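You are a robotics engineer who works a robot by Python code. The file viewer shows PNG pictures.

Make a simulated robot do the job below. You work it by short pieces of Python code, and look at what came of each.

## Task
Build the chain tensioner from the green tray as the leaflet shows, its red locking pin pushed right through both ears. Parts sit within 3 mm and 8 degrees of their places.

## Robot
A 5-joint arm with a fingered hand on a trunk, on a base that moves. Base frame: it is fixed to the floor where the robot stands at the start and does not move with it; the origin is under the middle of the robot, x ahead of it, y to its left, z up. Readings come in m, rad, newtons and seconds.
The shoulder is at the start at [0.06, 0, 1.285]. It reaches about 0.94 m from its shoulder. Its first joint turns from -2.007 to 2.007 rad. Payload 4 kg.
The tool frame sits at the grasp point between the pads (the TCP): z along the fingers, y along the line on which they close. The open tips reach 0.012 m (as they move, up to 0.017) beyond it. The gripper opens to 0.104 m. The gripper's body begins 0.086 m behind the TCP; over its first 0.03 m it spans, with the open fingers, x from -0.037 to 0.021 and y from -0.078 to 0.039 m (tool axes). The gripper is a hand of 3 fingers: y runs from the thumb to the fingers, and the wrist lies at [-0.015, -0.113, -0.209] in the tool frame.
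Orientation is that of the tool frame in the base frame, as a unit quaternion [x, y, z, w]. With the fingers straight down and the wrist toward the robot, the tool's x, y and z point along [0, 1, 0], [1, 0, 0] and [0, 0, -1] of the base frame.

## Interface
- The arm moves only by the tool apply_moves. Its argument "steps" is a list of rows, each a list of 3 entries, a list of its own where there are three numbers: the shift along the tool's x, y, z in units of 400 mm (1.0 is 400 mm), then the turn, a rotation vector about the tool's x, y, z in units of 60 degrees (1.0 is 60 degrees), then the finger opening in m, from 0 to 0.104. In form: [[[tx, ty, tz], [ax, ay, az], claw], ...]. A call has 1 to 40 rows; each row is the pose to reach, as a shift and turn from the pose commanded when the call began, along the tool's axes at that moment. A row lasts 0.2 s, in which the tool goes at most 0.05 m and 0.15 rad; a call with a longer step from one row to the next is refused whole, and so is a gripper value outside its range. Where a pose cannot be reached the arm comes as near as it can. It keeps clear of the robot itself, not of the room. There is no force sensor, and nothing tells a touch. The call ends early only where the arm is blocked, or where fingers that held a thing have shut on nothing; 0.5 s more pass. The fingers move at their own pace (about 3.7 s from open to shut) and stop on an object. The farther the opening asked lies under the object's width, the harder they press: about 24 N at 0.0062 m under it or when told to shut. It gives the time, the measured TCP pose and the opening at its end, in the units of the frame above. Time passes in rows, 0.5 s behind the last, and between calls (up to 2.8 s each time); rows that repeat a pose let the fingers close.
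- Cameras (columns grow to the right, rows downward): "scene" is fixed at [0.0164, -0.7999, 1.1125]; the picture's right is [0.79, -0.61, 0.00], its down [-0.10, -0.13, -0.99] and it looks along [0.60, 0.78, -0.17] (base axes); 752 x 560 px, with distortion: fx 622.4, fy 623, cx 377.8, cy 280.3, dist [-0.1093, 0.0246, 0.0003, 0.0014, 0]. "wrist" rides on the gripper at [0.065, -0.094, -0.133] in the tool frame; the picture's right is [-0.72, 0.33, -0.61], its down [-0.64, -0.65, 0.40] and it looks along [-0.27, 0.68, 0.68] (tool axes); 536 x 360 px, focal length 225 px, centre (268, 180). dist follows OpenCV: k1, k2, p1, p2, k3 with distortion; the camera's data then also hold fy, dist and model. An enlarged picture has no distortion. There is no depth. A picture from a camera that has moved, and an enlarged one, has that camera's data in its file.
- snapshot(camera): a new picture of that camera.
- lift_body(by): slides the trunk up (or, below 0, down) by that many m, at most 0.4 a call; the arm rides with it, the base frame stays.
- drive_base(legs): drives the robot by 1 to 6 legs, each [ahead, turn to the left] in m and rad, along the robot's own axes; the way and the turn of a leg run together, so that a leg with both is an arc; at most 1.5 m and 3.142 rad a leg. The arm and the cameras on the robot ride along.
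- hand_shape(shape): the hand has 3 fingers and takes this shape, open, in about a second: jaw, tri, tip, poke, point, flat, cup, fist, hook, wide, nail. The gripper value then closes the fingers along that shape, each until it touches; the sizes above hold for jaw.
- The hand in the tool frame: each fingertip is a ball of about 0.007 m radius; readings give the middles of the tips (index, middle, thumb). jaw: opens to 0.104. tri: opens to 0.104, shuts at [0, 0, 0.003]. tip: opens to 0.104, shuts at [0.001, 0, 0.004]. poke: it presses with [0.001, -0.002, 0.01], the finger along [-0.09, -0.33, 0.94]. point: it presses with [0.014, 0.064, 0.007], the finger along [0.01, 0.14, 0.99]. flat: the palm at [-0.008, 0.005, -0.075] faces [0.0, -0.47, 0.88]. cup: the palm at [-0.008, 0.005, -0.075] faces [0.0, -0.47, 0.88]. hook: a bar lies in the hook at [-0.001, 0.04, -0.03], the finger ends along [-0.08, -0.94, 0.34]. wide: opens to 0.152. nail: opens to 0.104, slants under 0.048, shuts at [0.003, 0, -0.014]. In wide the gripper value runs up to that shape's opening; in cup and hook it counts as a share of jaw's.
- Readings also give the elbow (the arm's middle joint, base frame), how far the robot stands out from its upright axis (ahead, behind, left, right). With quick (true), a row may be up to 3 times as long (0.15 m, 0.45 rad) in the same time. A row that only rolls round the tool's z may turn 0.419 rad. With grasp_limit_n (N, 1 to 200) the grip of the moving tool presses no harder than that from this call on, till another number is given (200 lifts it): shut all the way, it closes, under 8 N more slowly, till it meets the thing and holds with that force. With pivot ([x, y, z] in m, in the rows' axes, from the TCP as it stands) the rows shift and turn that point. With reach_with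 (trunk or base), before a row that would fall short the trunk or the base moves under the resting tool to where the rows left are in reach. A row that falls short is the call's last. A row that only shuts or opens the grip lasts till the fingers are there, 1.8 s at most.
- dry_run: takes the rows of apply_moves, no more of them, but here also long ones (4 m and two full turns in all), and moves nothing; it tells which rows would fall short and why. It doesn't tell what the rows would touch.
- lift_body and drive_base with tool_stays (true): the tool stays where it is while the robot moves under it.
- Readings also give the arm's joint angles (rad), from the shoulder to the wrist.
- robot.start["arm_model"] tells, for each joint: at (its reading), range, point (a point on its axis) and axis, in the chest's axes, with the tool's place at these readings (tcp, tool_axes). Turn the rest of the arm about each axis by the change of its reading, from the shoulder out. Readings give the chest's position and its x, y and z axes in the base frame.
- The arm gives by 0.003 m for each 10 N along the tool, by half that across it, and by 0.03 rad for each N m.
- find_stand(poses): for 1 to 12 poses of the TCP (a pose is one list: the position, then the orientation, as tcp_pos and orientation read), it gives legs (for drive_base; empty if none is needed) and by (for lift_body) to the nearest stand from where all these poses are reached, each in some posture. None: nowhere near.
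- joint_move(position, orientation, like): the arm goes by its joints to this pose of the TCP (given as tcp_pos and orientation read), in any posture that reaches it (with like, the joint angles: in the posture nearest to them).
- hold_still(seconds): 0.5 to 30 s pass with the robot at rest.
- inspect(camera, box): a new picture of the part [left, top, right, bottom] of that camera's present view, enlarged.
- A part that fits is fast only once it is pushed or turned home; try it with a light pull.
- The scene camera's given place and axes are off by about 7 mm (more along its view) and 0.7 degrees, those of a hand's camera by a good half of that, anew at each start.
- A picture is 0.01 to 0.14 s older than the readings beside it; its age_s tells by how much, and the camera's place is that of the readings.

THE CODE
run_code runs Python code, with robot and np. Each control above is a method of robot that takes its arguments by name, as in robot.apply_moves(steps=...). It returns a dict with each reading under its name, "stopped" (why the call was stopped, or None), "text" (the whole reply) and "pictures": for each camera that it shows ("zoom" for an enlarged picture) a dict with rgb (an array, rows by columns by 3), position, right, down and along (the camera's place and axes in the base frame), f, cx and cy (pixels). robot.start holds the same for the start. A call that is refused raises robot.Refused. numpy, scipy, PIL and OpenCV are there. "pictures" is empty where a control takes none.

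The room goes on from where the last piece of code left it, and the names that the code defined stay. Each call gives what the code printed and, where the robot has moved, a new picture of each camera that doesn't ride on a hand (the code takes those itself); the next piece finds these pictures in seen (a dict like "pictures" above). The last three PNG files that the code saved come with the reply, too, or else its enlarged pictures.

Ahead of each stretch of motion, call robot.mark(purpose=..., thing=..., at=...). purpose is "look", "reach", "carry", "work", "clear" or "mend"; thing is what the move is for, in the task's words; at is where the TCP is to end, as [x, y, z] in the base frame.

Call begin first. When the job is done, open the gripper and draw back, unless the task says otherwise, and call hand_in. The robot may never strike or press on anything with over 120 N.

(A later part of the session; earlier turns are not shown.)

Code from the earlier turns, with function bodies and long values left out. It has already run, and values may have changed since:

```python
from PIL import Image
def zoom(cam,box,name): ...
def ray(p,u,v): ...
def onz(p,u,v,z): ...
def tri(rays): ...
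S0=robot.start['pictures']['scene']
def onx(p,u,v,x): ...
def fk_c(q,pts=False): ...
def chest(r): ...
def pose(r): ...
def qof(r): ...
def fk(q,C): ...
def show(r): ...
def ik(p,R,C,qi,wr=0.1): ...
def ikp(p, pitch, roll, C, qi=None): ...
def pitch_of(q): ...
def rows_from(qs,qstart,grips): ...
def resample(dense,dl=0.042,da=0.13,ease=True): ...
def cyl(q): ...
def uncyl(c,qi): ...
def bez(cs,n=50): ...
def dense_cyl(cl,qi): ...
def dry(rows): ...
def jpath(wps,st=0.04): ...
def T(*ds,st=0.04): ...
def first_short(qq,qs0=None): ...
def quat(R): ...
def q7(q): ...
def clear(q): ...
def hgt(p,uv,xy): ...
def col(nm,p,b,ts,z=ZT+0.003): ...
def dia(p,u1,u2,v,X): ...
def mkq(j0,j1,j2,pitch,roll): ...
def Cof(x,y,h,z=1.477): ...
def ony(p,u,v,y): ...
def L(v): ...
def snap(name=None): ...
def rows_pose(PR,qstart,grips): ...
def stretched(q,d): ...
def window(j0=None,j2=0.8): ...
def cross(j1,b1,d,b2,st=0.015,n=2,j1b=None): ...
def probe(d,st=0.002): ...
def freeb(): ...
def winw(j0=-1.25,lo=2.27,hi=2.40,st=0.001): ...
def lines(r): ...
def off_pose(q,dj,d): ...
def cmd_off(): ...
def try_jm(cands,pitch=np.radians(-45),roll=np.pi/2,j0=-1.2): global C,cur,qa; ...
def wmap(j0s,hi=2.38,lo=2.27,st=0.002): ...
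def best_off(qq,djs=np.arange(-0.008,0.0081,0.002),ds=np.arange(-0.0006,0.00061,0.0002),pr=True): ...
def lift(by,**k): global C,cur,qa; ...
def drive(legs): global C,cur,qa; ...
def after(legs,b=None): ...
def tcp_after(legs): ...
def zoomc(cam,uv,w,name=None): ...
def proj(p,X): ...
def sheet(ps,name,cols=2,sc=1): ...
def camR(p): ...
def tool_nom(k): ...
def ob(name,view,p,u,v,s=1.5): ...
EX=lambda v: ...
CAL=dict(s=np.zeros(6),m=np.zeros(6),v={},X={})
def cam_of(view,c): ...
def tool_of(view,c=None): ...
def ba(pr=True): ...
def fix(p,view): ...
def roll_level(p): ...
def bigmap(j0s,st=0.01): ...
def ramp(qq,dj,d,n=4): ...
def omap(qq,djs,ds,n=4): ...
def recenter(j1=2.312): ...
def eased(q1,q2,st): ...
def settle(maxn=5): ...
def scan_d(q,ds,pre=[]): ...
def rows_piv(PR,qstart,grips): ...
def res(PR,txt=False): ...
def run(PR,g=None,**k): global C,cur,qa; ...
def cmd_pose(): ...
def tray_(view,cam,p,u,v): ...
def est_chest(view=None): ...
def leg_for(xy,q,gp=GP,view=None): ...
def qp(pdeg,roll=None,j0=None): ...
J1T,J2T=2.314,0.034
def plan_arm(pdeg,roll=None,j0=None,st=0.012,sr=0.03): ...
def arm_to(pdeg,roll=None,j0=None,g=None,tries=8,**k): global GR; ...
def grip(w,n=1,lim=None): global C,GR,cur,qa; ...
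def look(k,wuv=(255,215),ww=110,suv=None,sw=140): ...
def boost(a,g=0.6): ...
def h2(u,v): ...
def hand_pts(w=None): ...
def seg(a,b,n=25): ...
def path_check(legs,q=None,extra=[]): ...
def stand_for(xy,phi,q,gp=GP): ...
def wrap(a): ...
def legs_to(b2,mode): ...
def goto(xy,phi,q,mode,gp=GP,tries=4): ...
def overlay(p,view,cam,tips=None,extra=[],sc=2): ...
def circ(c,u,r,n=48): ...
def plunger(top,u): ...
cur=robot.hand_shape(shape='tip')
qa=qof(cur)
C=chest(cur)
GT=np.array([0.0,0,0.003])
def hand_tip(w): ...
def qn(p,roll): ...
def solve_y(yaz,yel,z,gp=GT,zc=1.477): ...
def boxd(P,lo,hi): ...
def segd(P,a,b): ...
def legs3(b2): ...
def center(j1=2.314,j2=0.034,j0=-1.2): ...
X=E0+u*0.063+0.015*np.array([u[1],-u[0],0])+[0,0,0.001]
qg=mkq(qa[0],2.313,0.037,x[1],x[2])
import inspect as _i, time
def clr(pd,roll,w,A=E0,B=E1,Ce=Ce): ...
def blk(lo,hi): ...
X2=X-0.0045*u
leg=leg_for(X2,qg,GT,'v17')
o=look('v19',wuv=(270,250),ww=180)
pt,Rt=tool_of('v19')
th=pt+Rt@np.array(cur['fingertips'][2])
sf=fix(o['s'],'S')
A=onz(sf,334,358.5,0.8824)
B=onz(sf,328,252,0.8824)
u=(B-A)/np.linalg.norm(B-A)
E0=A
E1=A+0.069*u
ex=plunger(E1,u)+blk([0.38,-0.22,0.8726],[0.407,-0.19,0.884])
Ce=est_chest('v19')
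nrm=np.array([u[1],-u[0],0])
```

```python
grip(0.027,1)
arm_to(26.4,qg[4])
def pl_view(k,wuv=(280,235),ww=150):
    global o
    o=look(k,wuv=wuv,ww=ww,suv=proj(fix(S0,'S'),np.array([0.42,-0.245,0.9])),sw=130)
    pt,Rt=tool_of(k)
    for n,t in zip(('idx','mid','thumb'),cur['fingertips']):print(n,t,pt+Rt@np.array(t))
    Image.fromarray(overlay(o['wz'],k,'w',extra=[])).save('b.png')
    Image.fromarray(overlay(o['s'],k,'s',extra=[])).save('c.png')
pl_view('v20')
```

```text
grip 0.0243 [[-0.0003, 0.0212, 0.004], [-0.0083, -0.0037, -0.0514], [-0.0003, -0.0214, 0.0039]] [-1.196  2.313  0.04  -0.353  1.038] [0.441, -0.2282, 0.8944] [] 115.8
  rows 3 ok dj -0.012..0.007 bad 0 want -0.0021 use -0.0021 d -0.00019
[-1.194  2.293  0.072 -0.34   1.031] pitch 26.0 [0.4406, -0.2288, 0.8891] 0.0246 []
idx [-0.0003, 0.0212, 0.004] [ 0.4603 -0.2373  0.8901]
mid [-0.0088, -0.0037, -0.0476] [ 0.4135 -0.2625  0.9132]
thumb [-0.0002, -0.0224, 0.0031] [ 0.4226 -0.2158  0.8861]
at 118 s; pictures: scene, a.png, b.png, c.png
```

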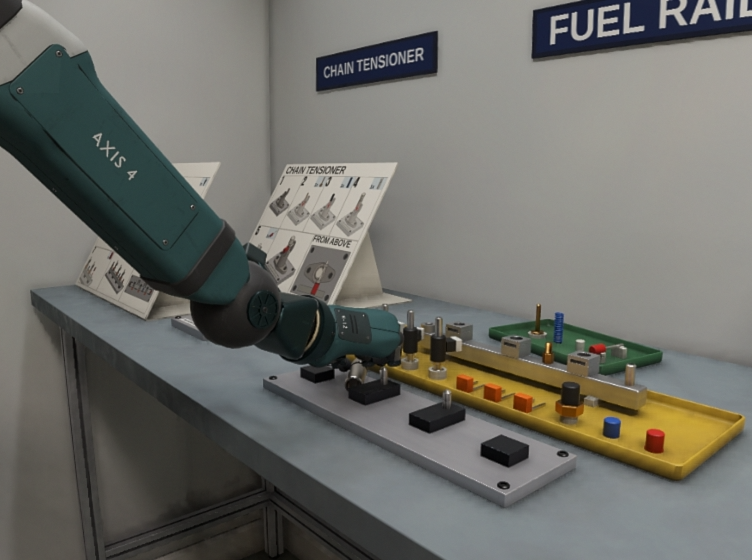

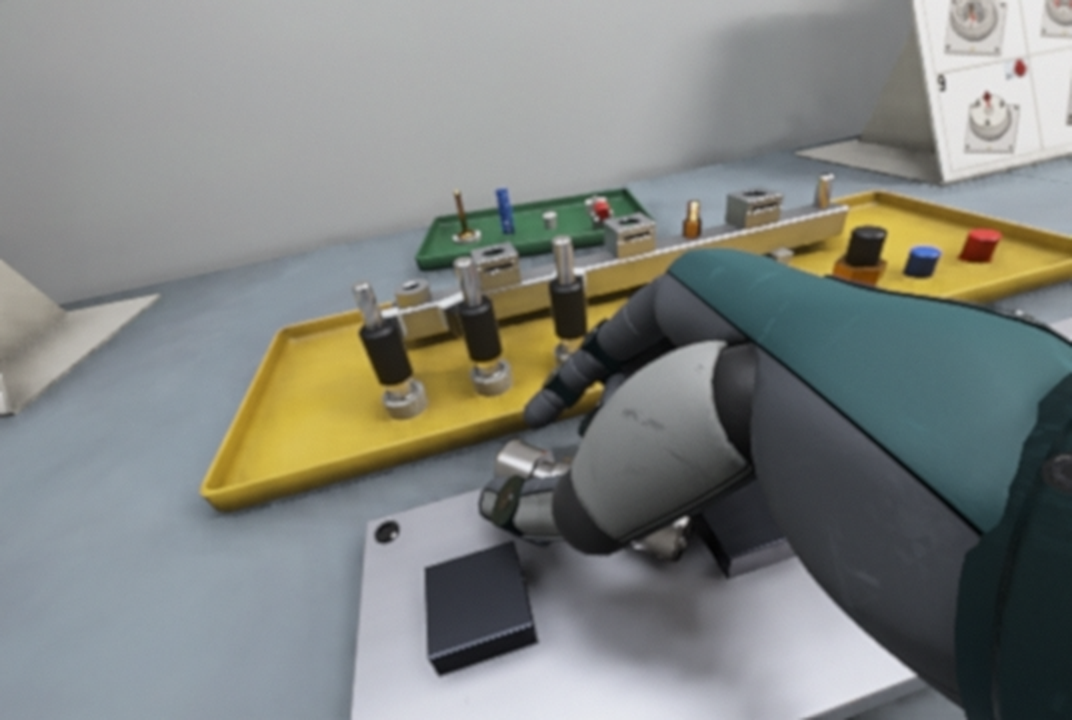

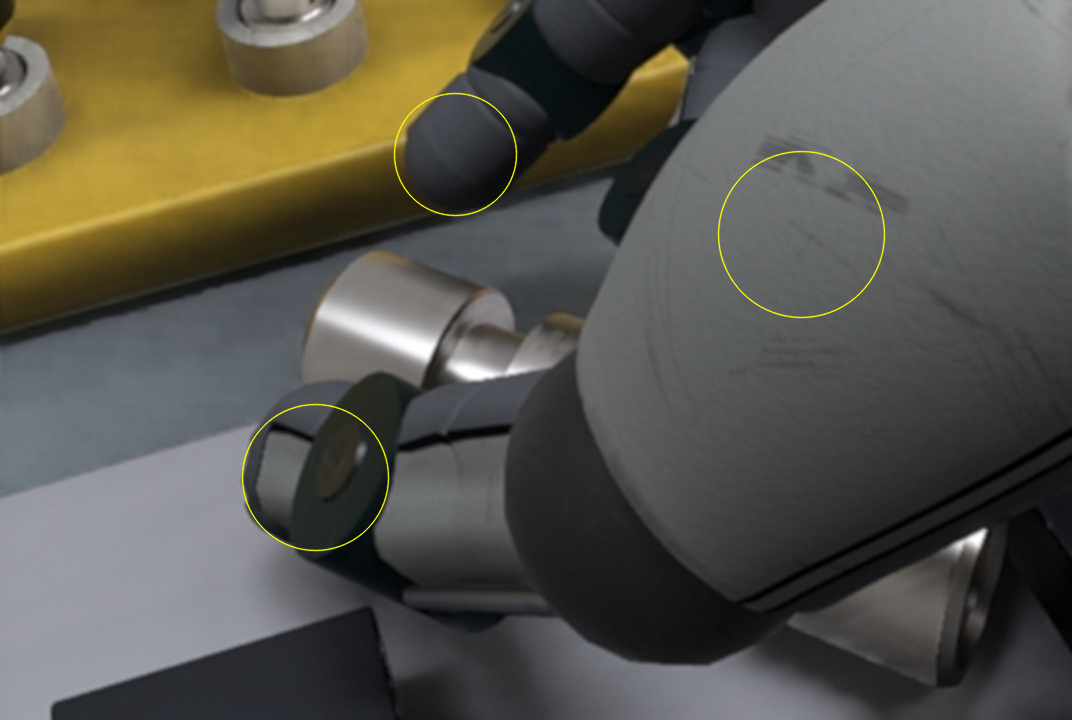

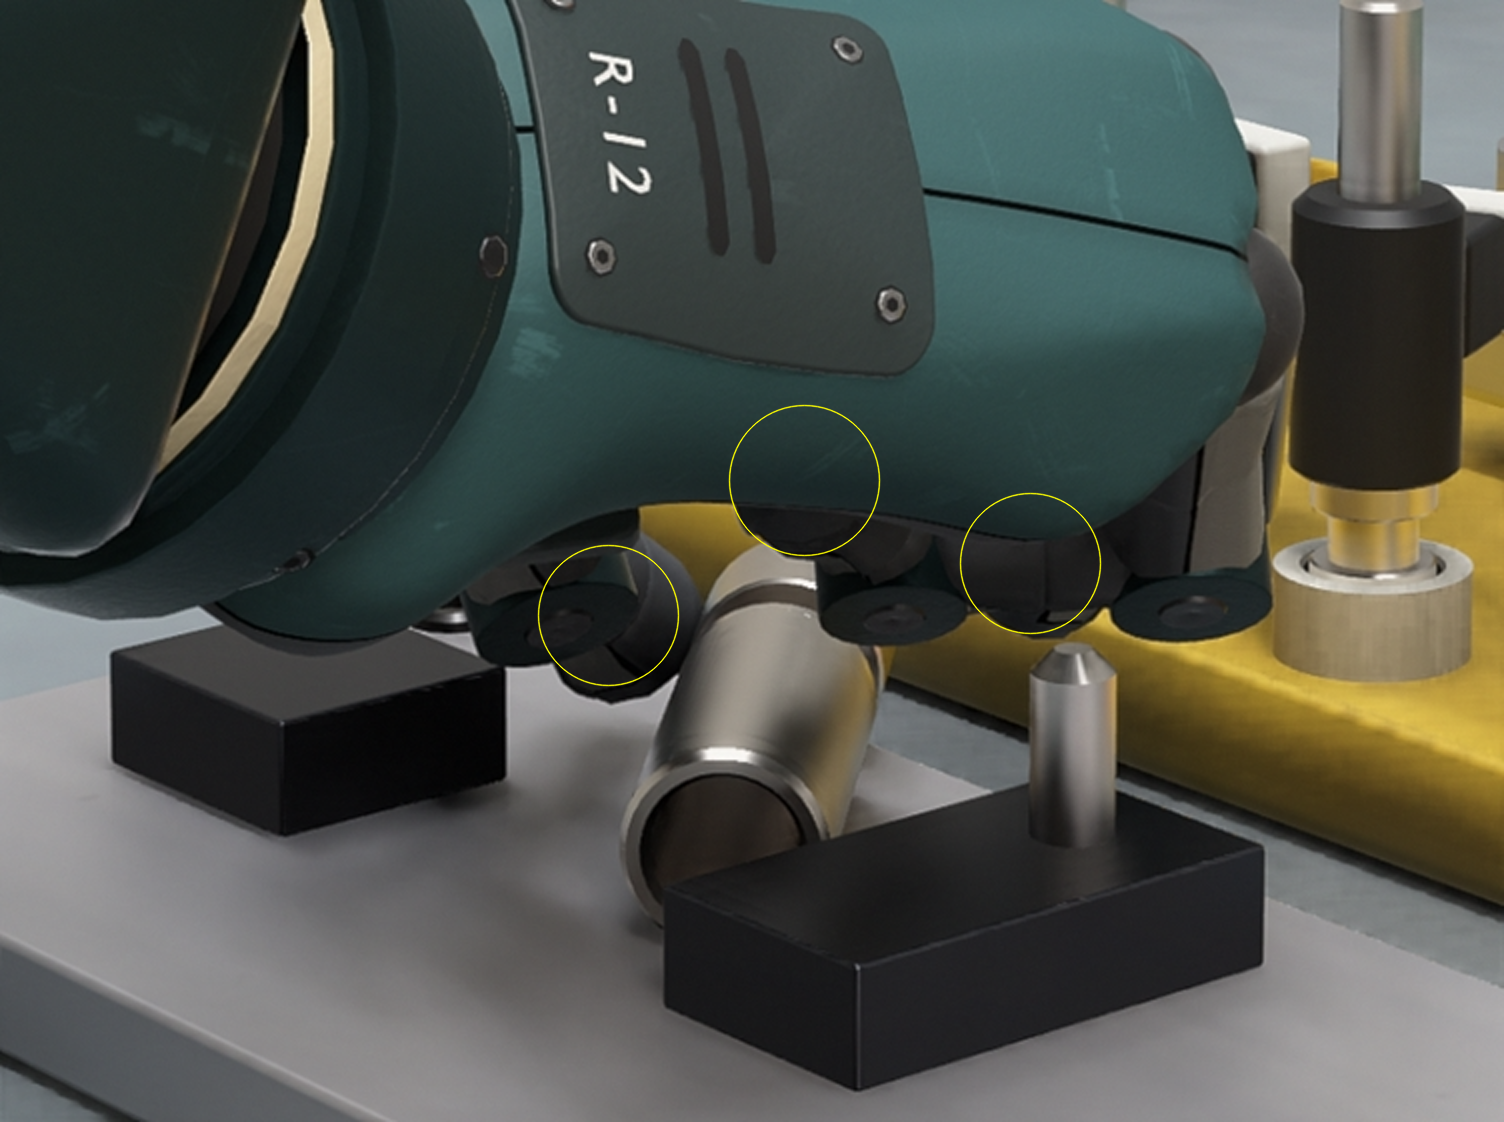

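```python
sf=fix(o['s'],'S');wf=fix(o['wz'],'v20')
A=onz(sf,726/2,850/2,0.8824)
# head: direction from wrist picture (groove/head face centre) 
B=onz(wf,470/2,375/2,0.8824);print(A,B,np.linalg.norm(B-A),np.degrees(np.arctan2(*(B-A)[1::-1])))
u=(B-A)/np.linalg.norm(B-A);E0=A;E1=A+0.069*u;nrm=np.array([u[1],-u[0],0])
pt,Rt=tool_of('v20')
# middle finger joint discs: intersect scene rays with the plane x=-0.018 of the tool
for uv in ((893,617),(1190,612),(563,622)):
    oo,dd=tray_('v20','s',o['s'],uv[0]/2,uv[1]/2)
    for xx in (-0.009,-0.016,-0.018,-0.02):
        P=oo+dd*(xx-oo[0])/dd[0];W=pt+Rt@P;print(uv,P.round(4),W.round(4),'along %.4f right %.4f up %.4f'%((W-E1)@u,(W-E1)@nrm,W[2]-0.8824))
ex=plunger(E1,u)
Image.fromarray(overlay(o['wz'],'v20','w',extra=ex)).save('a.png')
Image.fromarray(overlay(o['s'],'v20','s',extra=ex)).save('b.png')
g=pt+Rt@GT;print('pinch along',(g-E1)@u,'right',(g-E1)@nrm,'up',g[2]-0.8824,'y.u',Rt[:,1]@u)
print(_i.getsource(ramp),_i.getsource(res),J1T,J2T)
```

```text
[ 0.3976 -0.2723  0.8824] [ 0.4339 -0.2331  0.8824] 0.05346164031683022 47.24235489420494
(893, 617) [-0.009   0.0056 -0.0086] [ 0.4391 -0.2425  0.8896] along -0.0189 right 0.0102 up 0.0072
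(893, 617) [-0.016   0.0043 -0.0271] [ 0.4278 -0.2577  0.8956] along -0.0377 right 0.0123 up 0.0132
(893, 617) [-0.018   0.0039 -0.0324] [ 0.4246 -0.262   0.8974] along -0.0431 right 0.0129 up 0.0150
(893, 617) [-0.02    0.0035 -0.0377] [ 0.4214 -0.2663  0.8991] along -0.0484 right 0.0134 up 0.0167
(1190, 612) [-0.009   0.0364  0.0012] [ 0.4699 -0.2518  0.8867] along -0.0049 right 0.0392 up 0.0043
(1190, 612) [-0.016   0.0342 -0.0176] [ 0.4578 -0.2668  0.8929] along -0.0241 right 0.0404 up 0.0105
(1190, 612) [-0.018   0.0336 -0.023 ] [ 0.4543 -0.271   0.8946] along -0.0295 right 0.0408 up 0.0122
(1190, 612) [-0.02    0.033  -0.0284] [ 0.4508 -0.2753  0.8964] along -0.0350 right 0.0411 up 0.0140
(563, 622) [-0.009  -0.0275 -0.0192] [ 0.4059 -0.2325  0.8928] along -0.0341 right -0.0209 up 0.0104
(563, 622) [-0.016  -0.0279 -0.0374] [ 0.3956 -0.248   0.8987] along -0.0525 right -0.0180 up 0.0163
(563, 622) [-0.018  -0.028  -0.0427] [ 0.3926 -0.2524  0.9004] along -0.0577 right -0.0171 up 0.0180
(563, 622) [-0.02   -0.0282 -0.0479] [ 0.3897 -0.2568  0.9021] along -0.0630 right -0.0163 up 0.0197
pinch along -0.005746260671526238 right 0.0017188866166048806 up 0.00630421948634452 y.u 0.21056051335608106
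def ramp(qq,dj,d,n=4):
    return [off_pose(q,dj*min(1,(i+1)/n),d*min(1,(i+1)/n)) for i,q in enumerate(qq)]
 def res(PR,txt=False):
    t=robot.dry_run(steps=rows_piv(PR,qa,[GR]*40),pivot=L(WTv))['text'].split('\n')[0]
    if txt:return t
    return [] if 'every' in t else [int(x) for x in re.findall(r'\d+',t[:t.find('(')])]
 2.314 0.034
at 118 s; pictures: a.png, b.png
```

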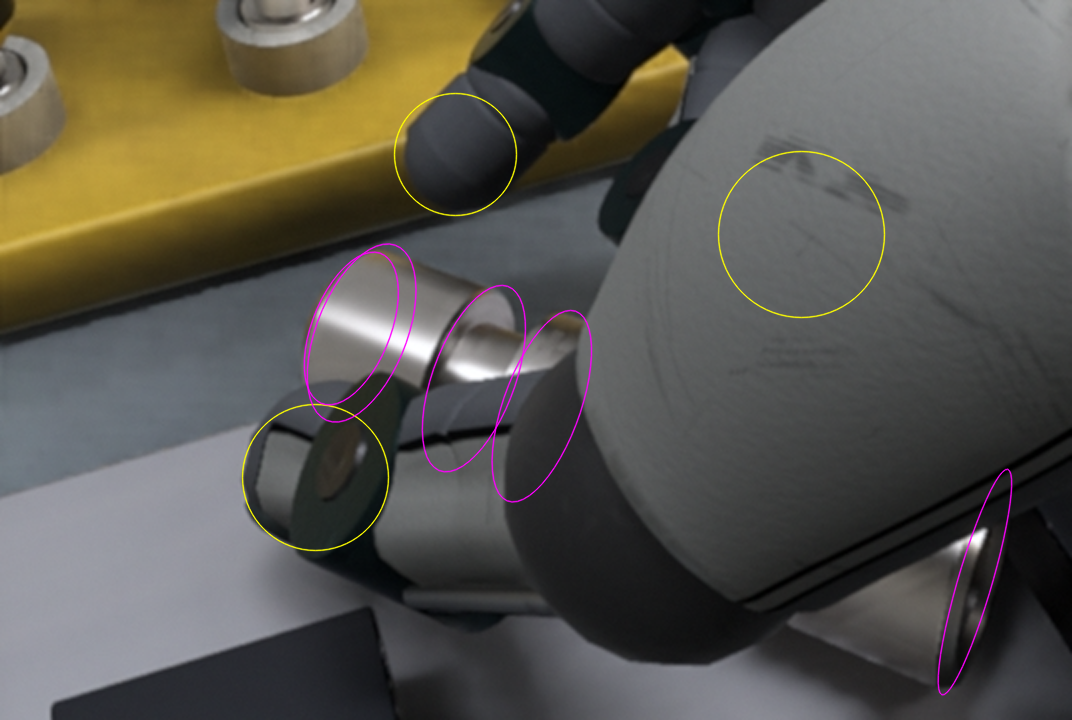

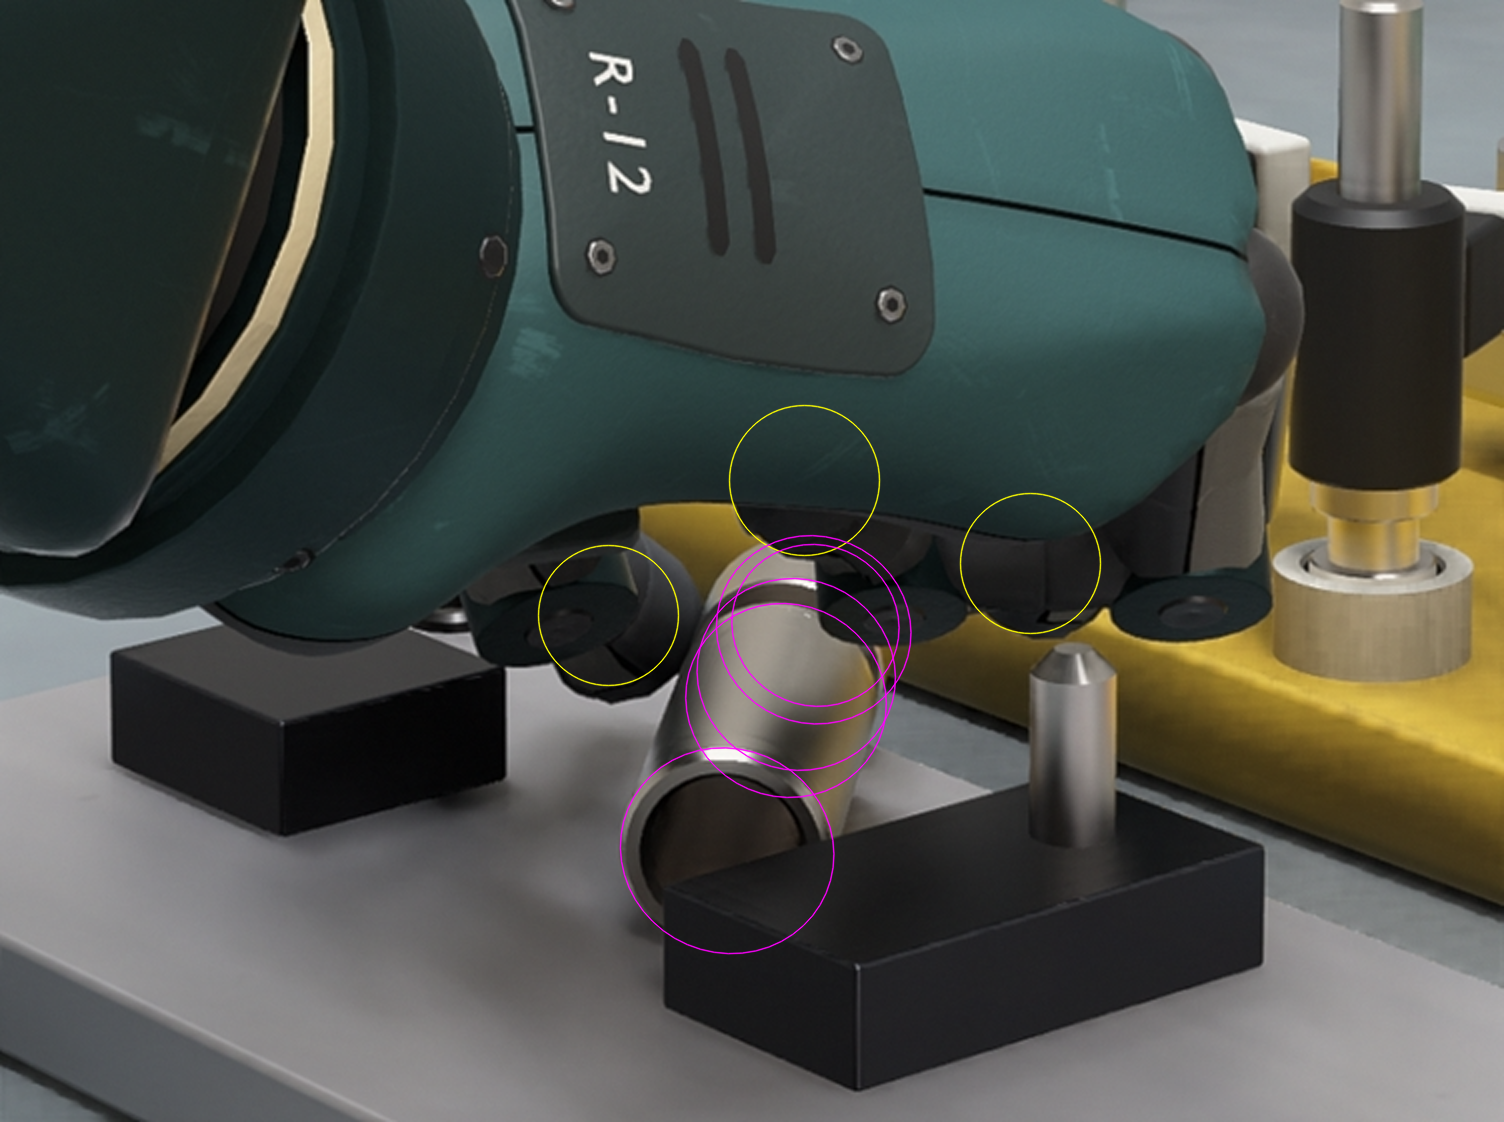

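```python
arm_to(27.45,qg[4],tries=1)
pl_view('v21')
pt,Rt=tool_of('v21');g=pt+Rt@GT;print('pinch along',(g-E1)@u,'right',(g-E1)@nrm,'up',g[2]-0.8824,'y.u',Rt[:,1]@u)
Image.fromarray(overlay(o['wz'],'v21','w',extra=ex)).save('b.png')
Image.fromarray(overlay(o['s'],'v21','s',extra=ex)).save('c.png')
```

```text
rows 3 ok dj -0.012..0.007 bad 0 want 0.0016 use 0.0016 d -0.00060
[-1.196  2.304  0.049 -0.312  1.033] pitch 26.9 [0.4397, -0.228, 0.888] 0.0241 ['stopped in row 3: the arm was blocked; the commanded pose is now the measured one']
idx [-0.0003, 0.0212, 0.004] [ 0.4574 -0.2357  0.8887]
mid [-0.0088, -0.0037, -0.0476] [ 0.4111 -0.2609  0.9127]
thumb [0.0, -0.0211, 0.0031] [ 0.4207 -0.2148  0.8855]
pinch along -0.006640504286560916 right -0.001508864285826152 up 0.005152504785257306 y.u 0.21495605951540686
at 119 s; pictures: scene, a.png, b.png, c.png
```

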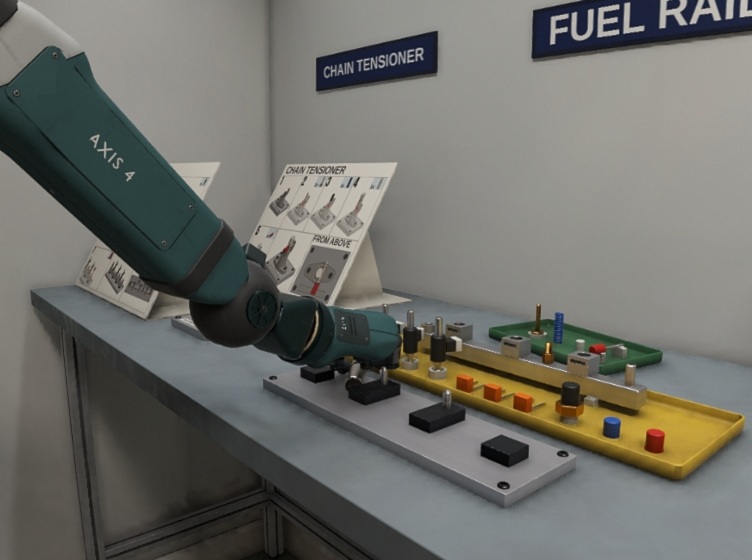

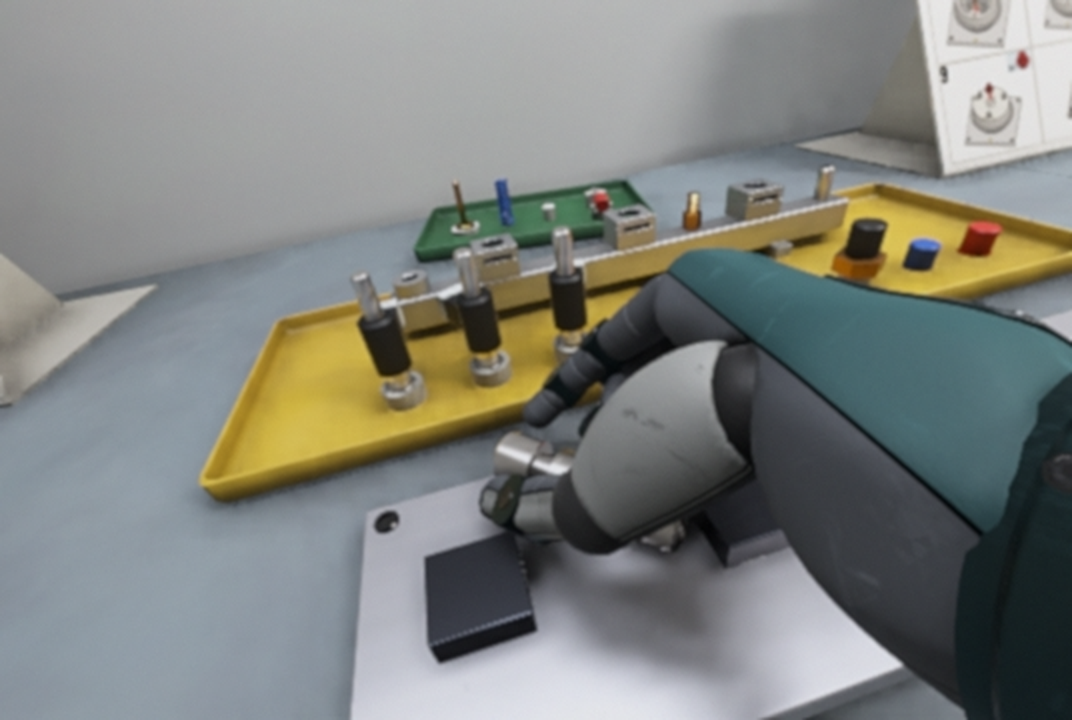

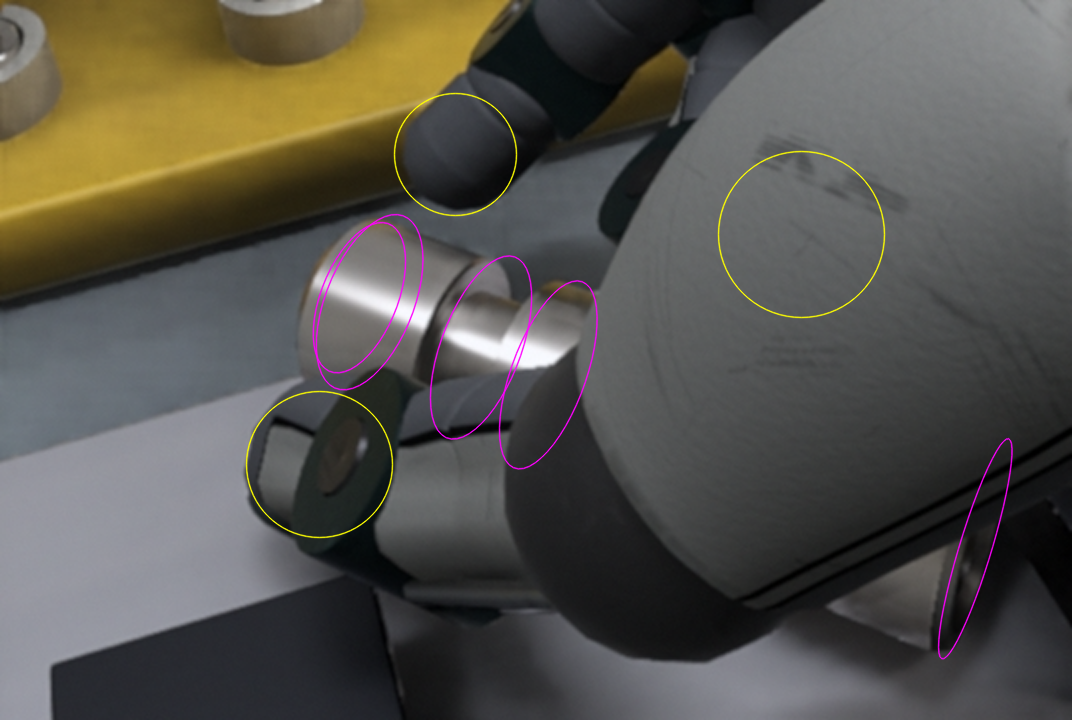

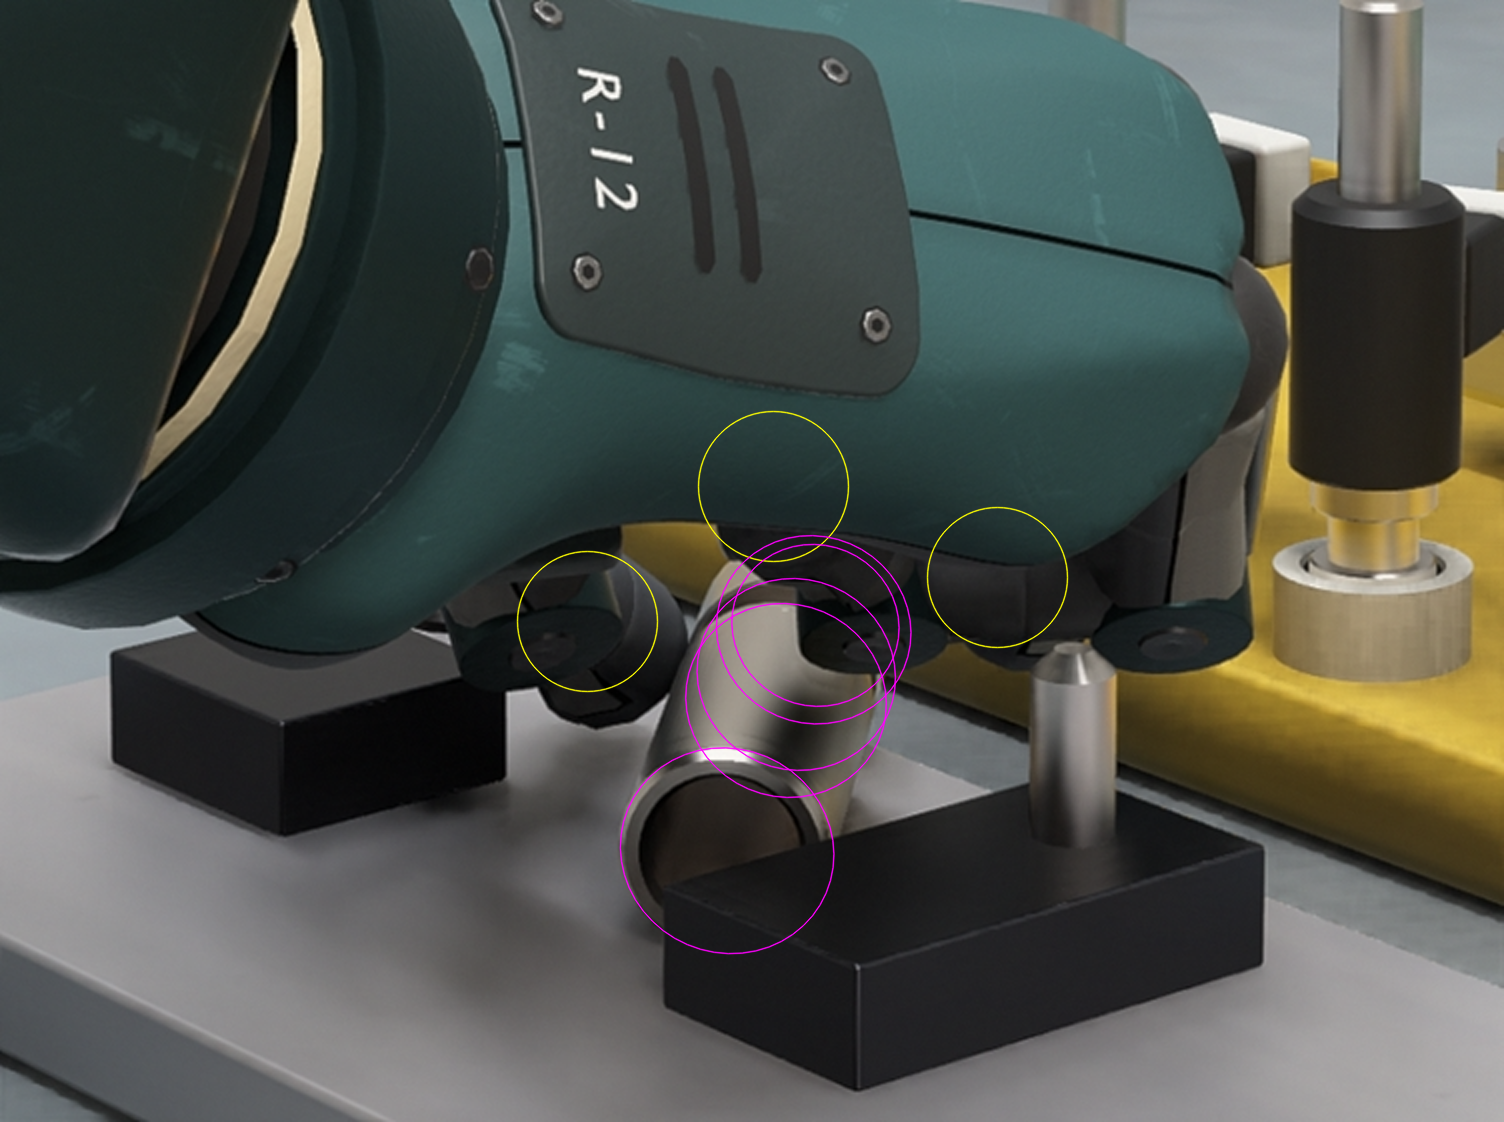

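```python
print(cur['text'])
print(fk(qa,C)[0],tool_of('v21')[0],cur['tcp_pos'])
z=zoomc('scene',proj(fix(S0,'S'),np.array([0.435,-0.235,0.888])),70,'a.png')
im=np.array(z['rgb']).astype(float);Image.fromarray((255*(im/255)**0.55).astype(np.uint8)).resize((1504,1120),Image.LANCZOS).save('a.png')
print(CAL['X'].keys())
```

```text
clock: 118.7
tcp_pos: [0.4397, -0.228, 0.888]
orientation: [0.775, 0.467, 0.389, -0.175]
gripper_width: 0.0241
shape: tip
fingertips: [[-0.0003, 0.0212, 0.004], [-0.0088, -0.0037, -0.0476], [0.0, -0.0211, 0.0031]]
joint angles: [-1.196, 2.304, 0.0, 0.049, 0.0, -0.312, 1.033]
elbow: [-0.0268, -0.3731, 1.2234]
joints allow a turn about the tool's z of: [0.0, 0.0]
trunk travel left (down, up): [-0.99, 0.0]
robot x, y, heading: [-0.2796, -0.3791, -0.967]
stands out: [0.354, 0.286, 0.701, 0.326]
chest position: [-0.2807, -0.3784, 1.4764]
chest axes: [[0.5683, -0.8228, 0.0], [0.8228, 0.5683, -0.0003], [0.0002, 0.0002, 1.0]]
stopped in row 3: the arm was blocked; the commanded pose is now the measured one
[ 0.4385 -0.2287  0.8868] [ 0.4375 -0.2274  0.8895] [0.4397, -0.228, 0.888]
dict_keys(['CTtr', 'CTin', 'sTR', 'sBR', 'sTL', 'sBL', 'fTL', 'fBL', 'CTtl', 'FRtl', 'FRtr', 'tc', 'plT', 'spT', 'gT', 'cr2b', 'pinR', 'pinT', 'cr2r', 'cr1r', 'cr1t', 'peg', 'b1nf', 'b1nfb', 'b1nb', 'b1fb', 'b1ff', 'b2ff', 'b2ffb', 'i1', 'i2', 'i3', 'boss', 'cup1'])
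at 119 s; pictures: a.png
```

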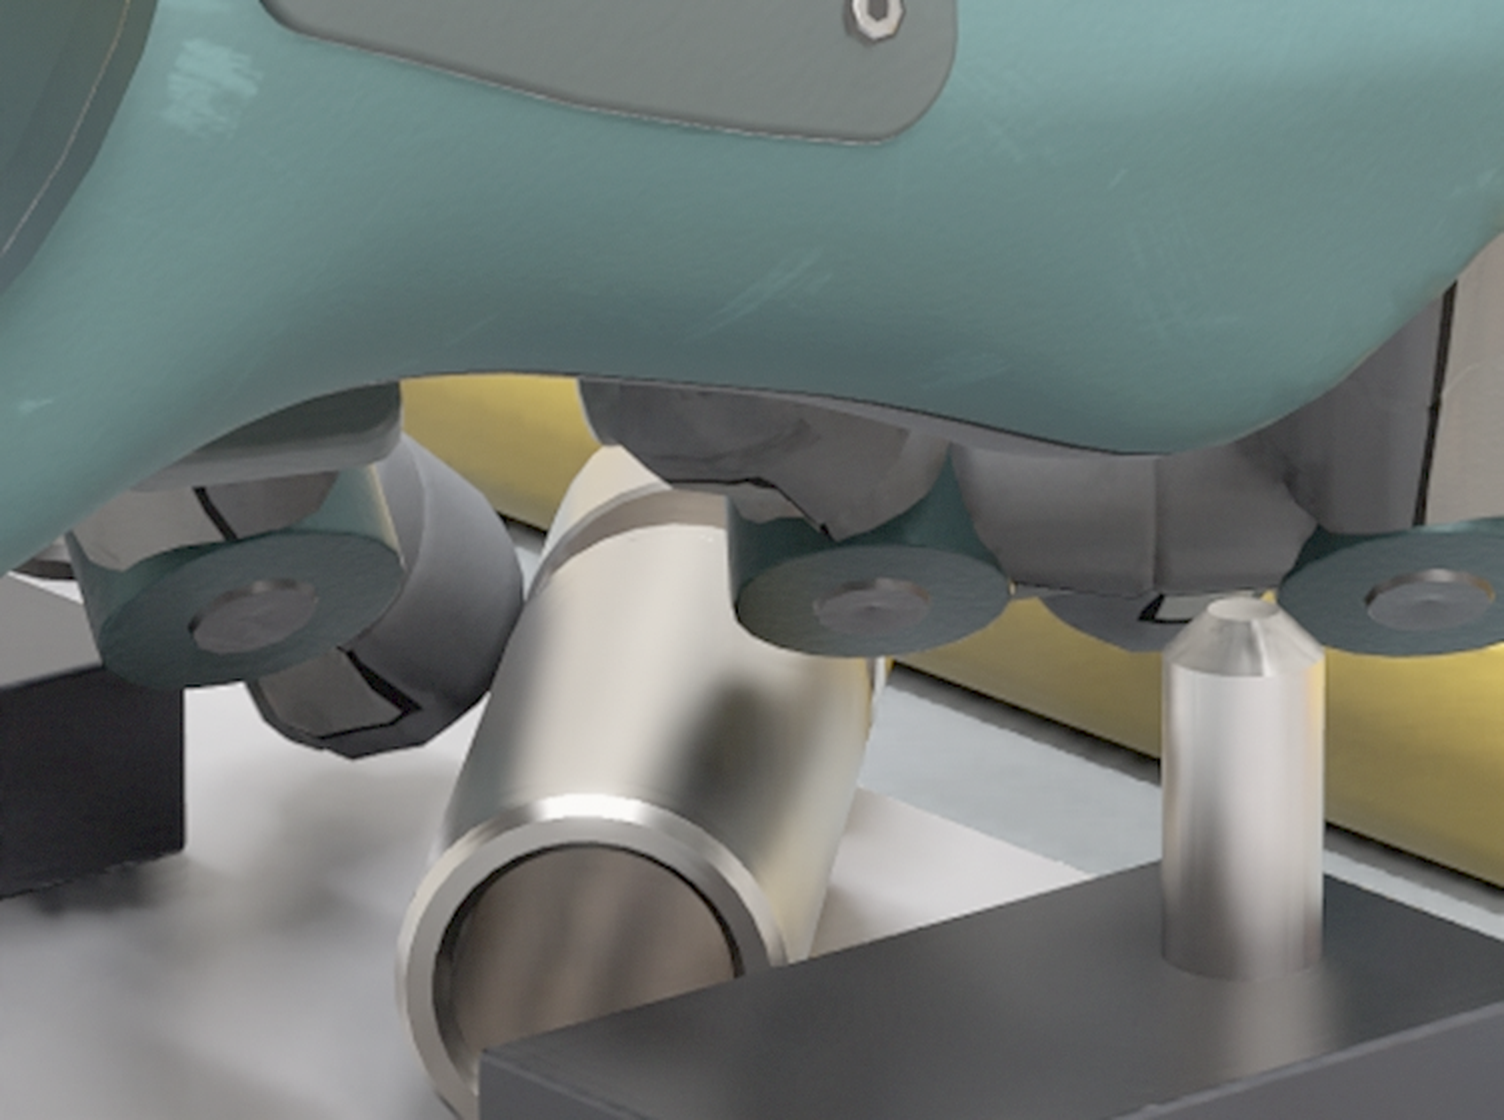

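```python
GR=0.0235
run([fk_c(q) for q in jpath([qa,mkq(qa[0],2.314,0.034,pitch_of(qa),qa[4])],0.004)])
def hi(name='a.png',X=(0.435,-0.235,0.888),w=70):
    z=zoomc('scene',proj(fix(S0,'S'),np.array(X)),w)
    im=np.array(z['rgb']).astype(float);Image.fromarray((255*(im/255)**0.55).astype(np.uint8)).resize((1504,1120),Image.LANCZOS).save(name);return z
pl_view('v22');print(fk(qa,C)[0],tool_of('v22')[0],cur['tcp_pos']);z=hi('c.png')
```

```text
[-1.196  2.309  0.044 -0.312  1.033] pitch 26.9 [0.4375, -0.2294, 0.8865] 0.0212 []
idx [0.0, 0.0189, 0.0036] [ 0.4545 -0.2351  0.8863]
mid [-0.0088, -0.0037, -0.0476] [ 0.4101 -0.2613  0.91  ]
thumb [-0.0003, -0.0209, 0.0032] [ 0.42   -0.2155  0.8826]
[ 0.4373 -0.2289  0.8857] [ 0.4366 -0.2279  0.8868] [0.4375, -0.2294, 0.8865]
at 120 s; pictures: scene, a.png, b.png, c.png
```

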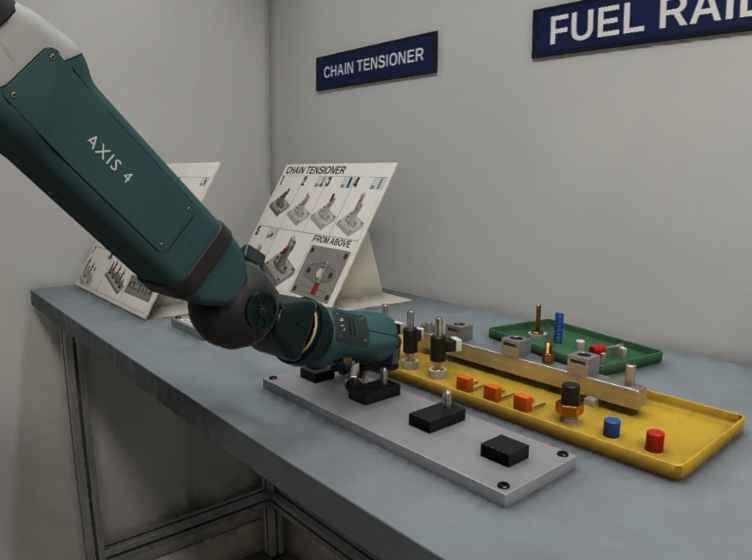

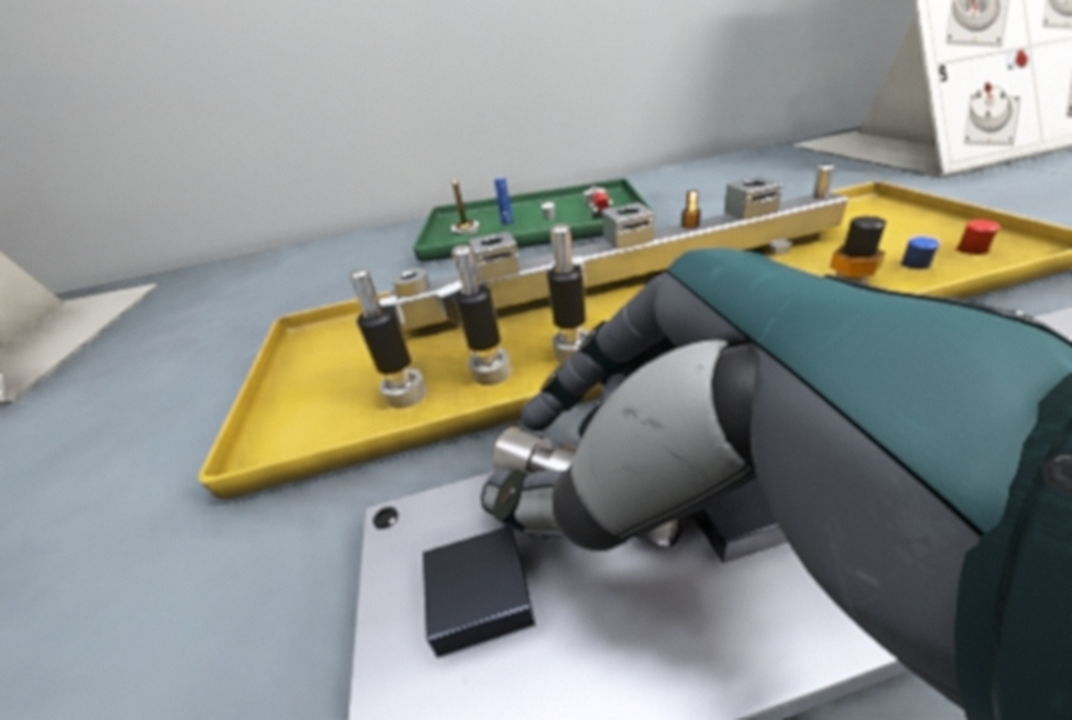

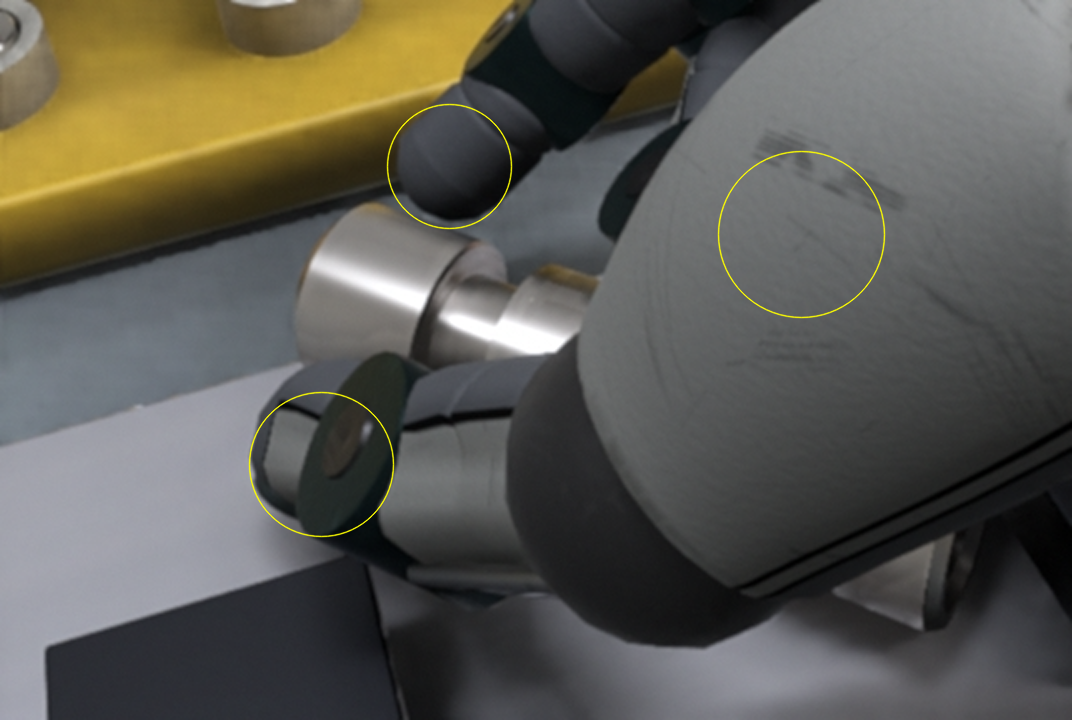

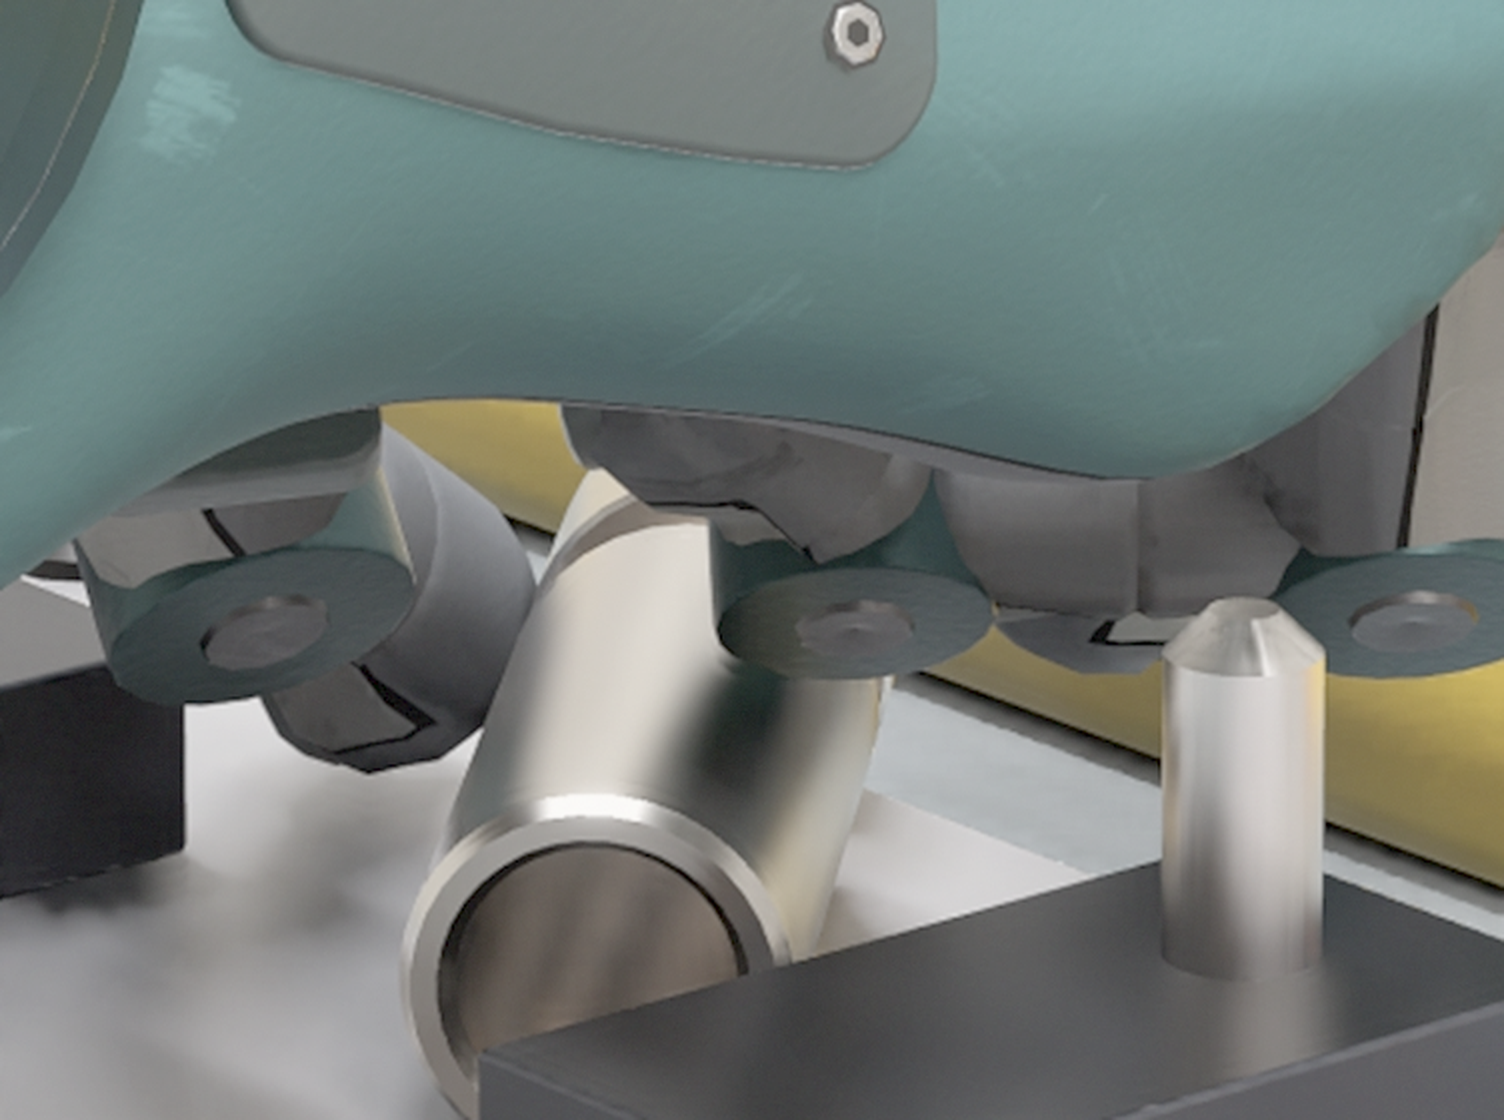

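```python
grip(0.0,1,3)
zz=zoomc('wrist',(280,235),150);Image.fromarray(zz['rgb']).resize((1072,720),Image.LANCZOS).save('d.png')
if cur['gripper_width']>0.012:
    arm_to(22,qa[4],tries=2)
pl_view('v23');print(fk(qa,C)[0],tool_of('v23')[0],cur['tcp_pos']);Image.fromarray(zz['rgb']).resize((1072,720),Image.LANCZOS).save('a.png')
```

```text
grip 0.0147 [[0.0003, 0.0132, 0.0044], [-0.009, -0.0032, -0.0494], [0.0, -0.0168, 0.0019]] [-1.196  2.309  0.044 -0.314  1.033] [0.4376, -0.2293, 0.8865] [] 121.0
  rows 8 ok dj -0.002..0.001 bad 0 want -0.0001 use -0.0005 d -0.00031
[-1.196  2.307  0.044 -0.398  1.033] pitch 21.9 [0.4472, -0.2271, 0.9049] 0.015 []
idx [0.0003, 0.0132, 0.0044] [ 0.4599 -0.2306  0.905 ]
mid [-0.0095, -0.0025, -0.0518] [ 0.4171 -0.2646  0.9276]
thumb [0.0, -0.0168, 0.0019] [ 0.4332 -0.2172  0.9016]
[ 0.4471 -0.2271  0.906 ] [ 0.4465 -0.2269  0.9053] [0.4472, -0.2271, 0.9049]
at 123 s; pictures: scene, b.png, c.png, a.png
```

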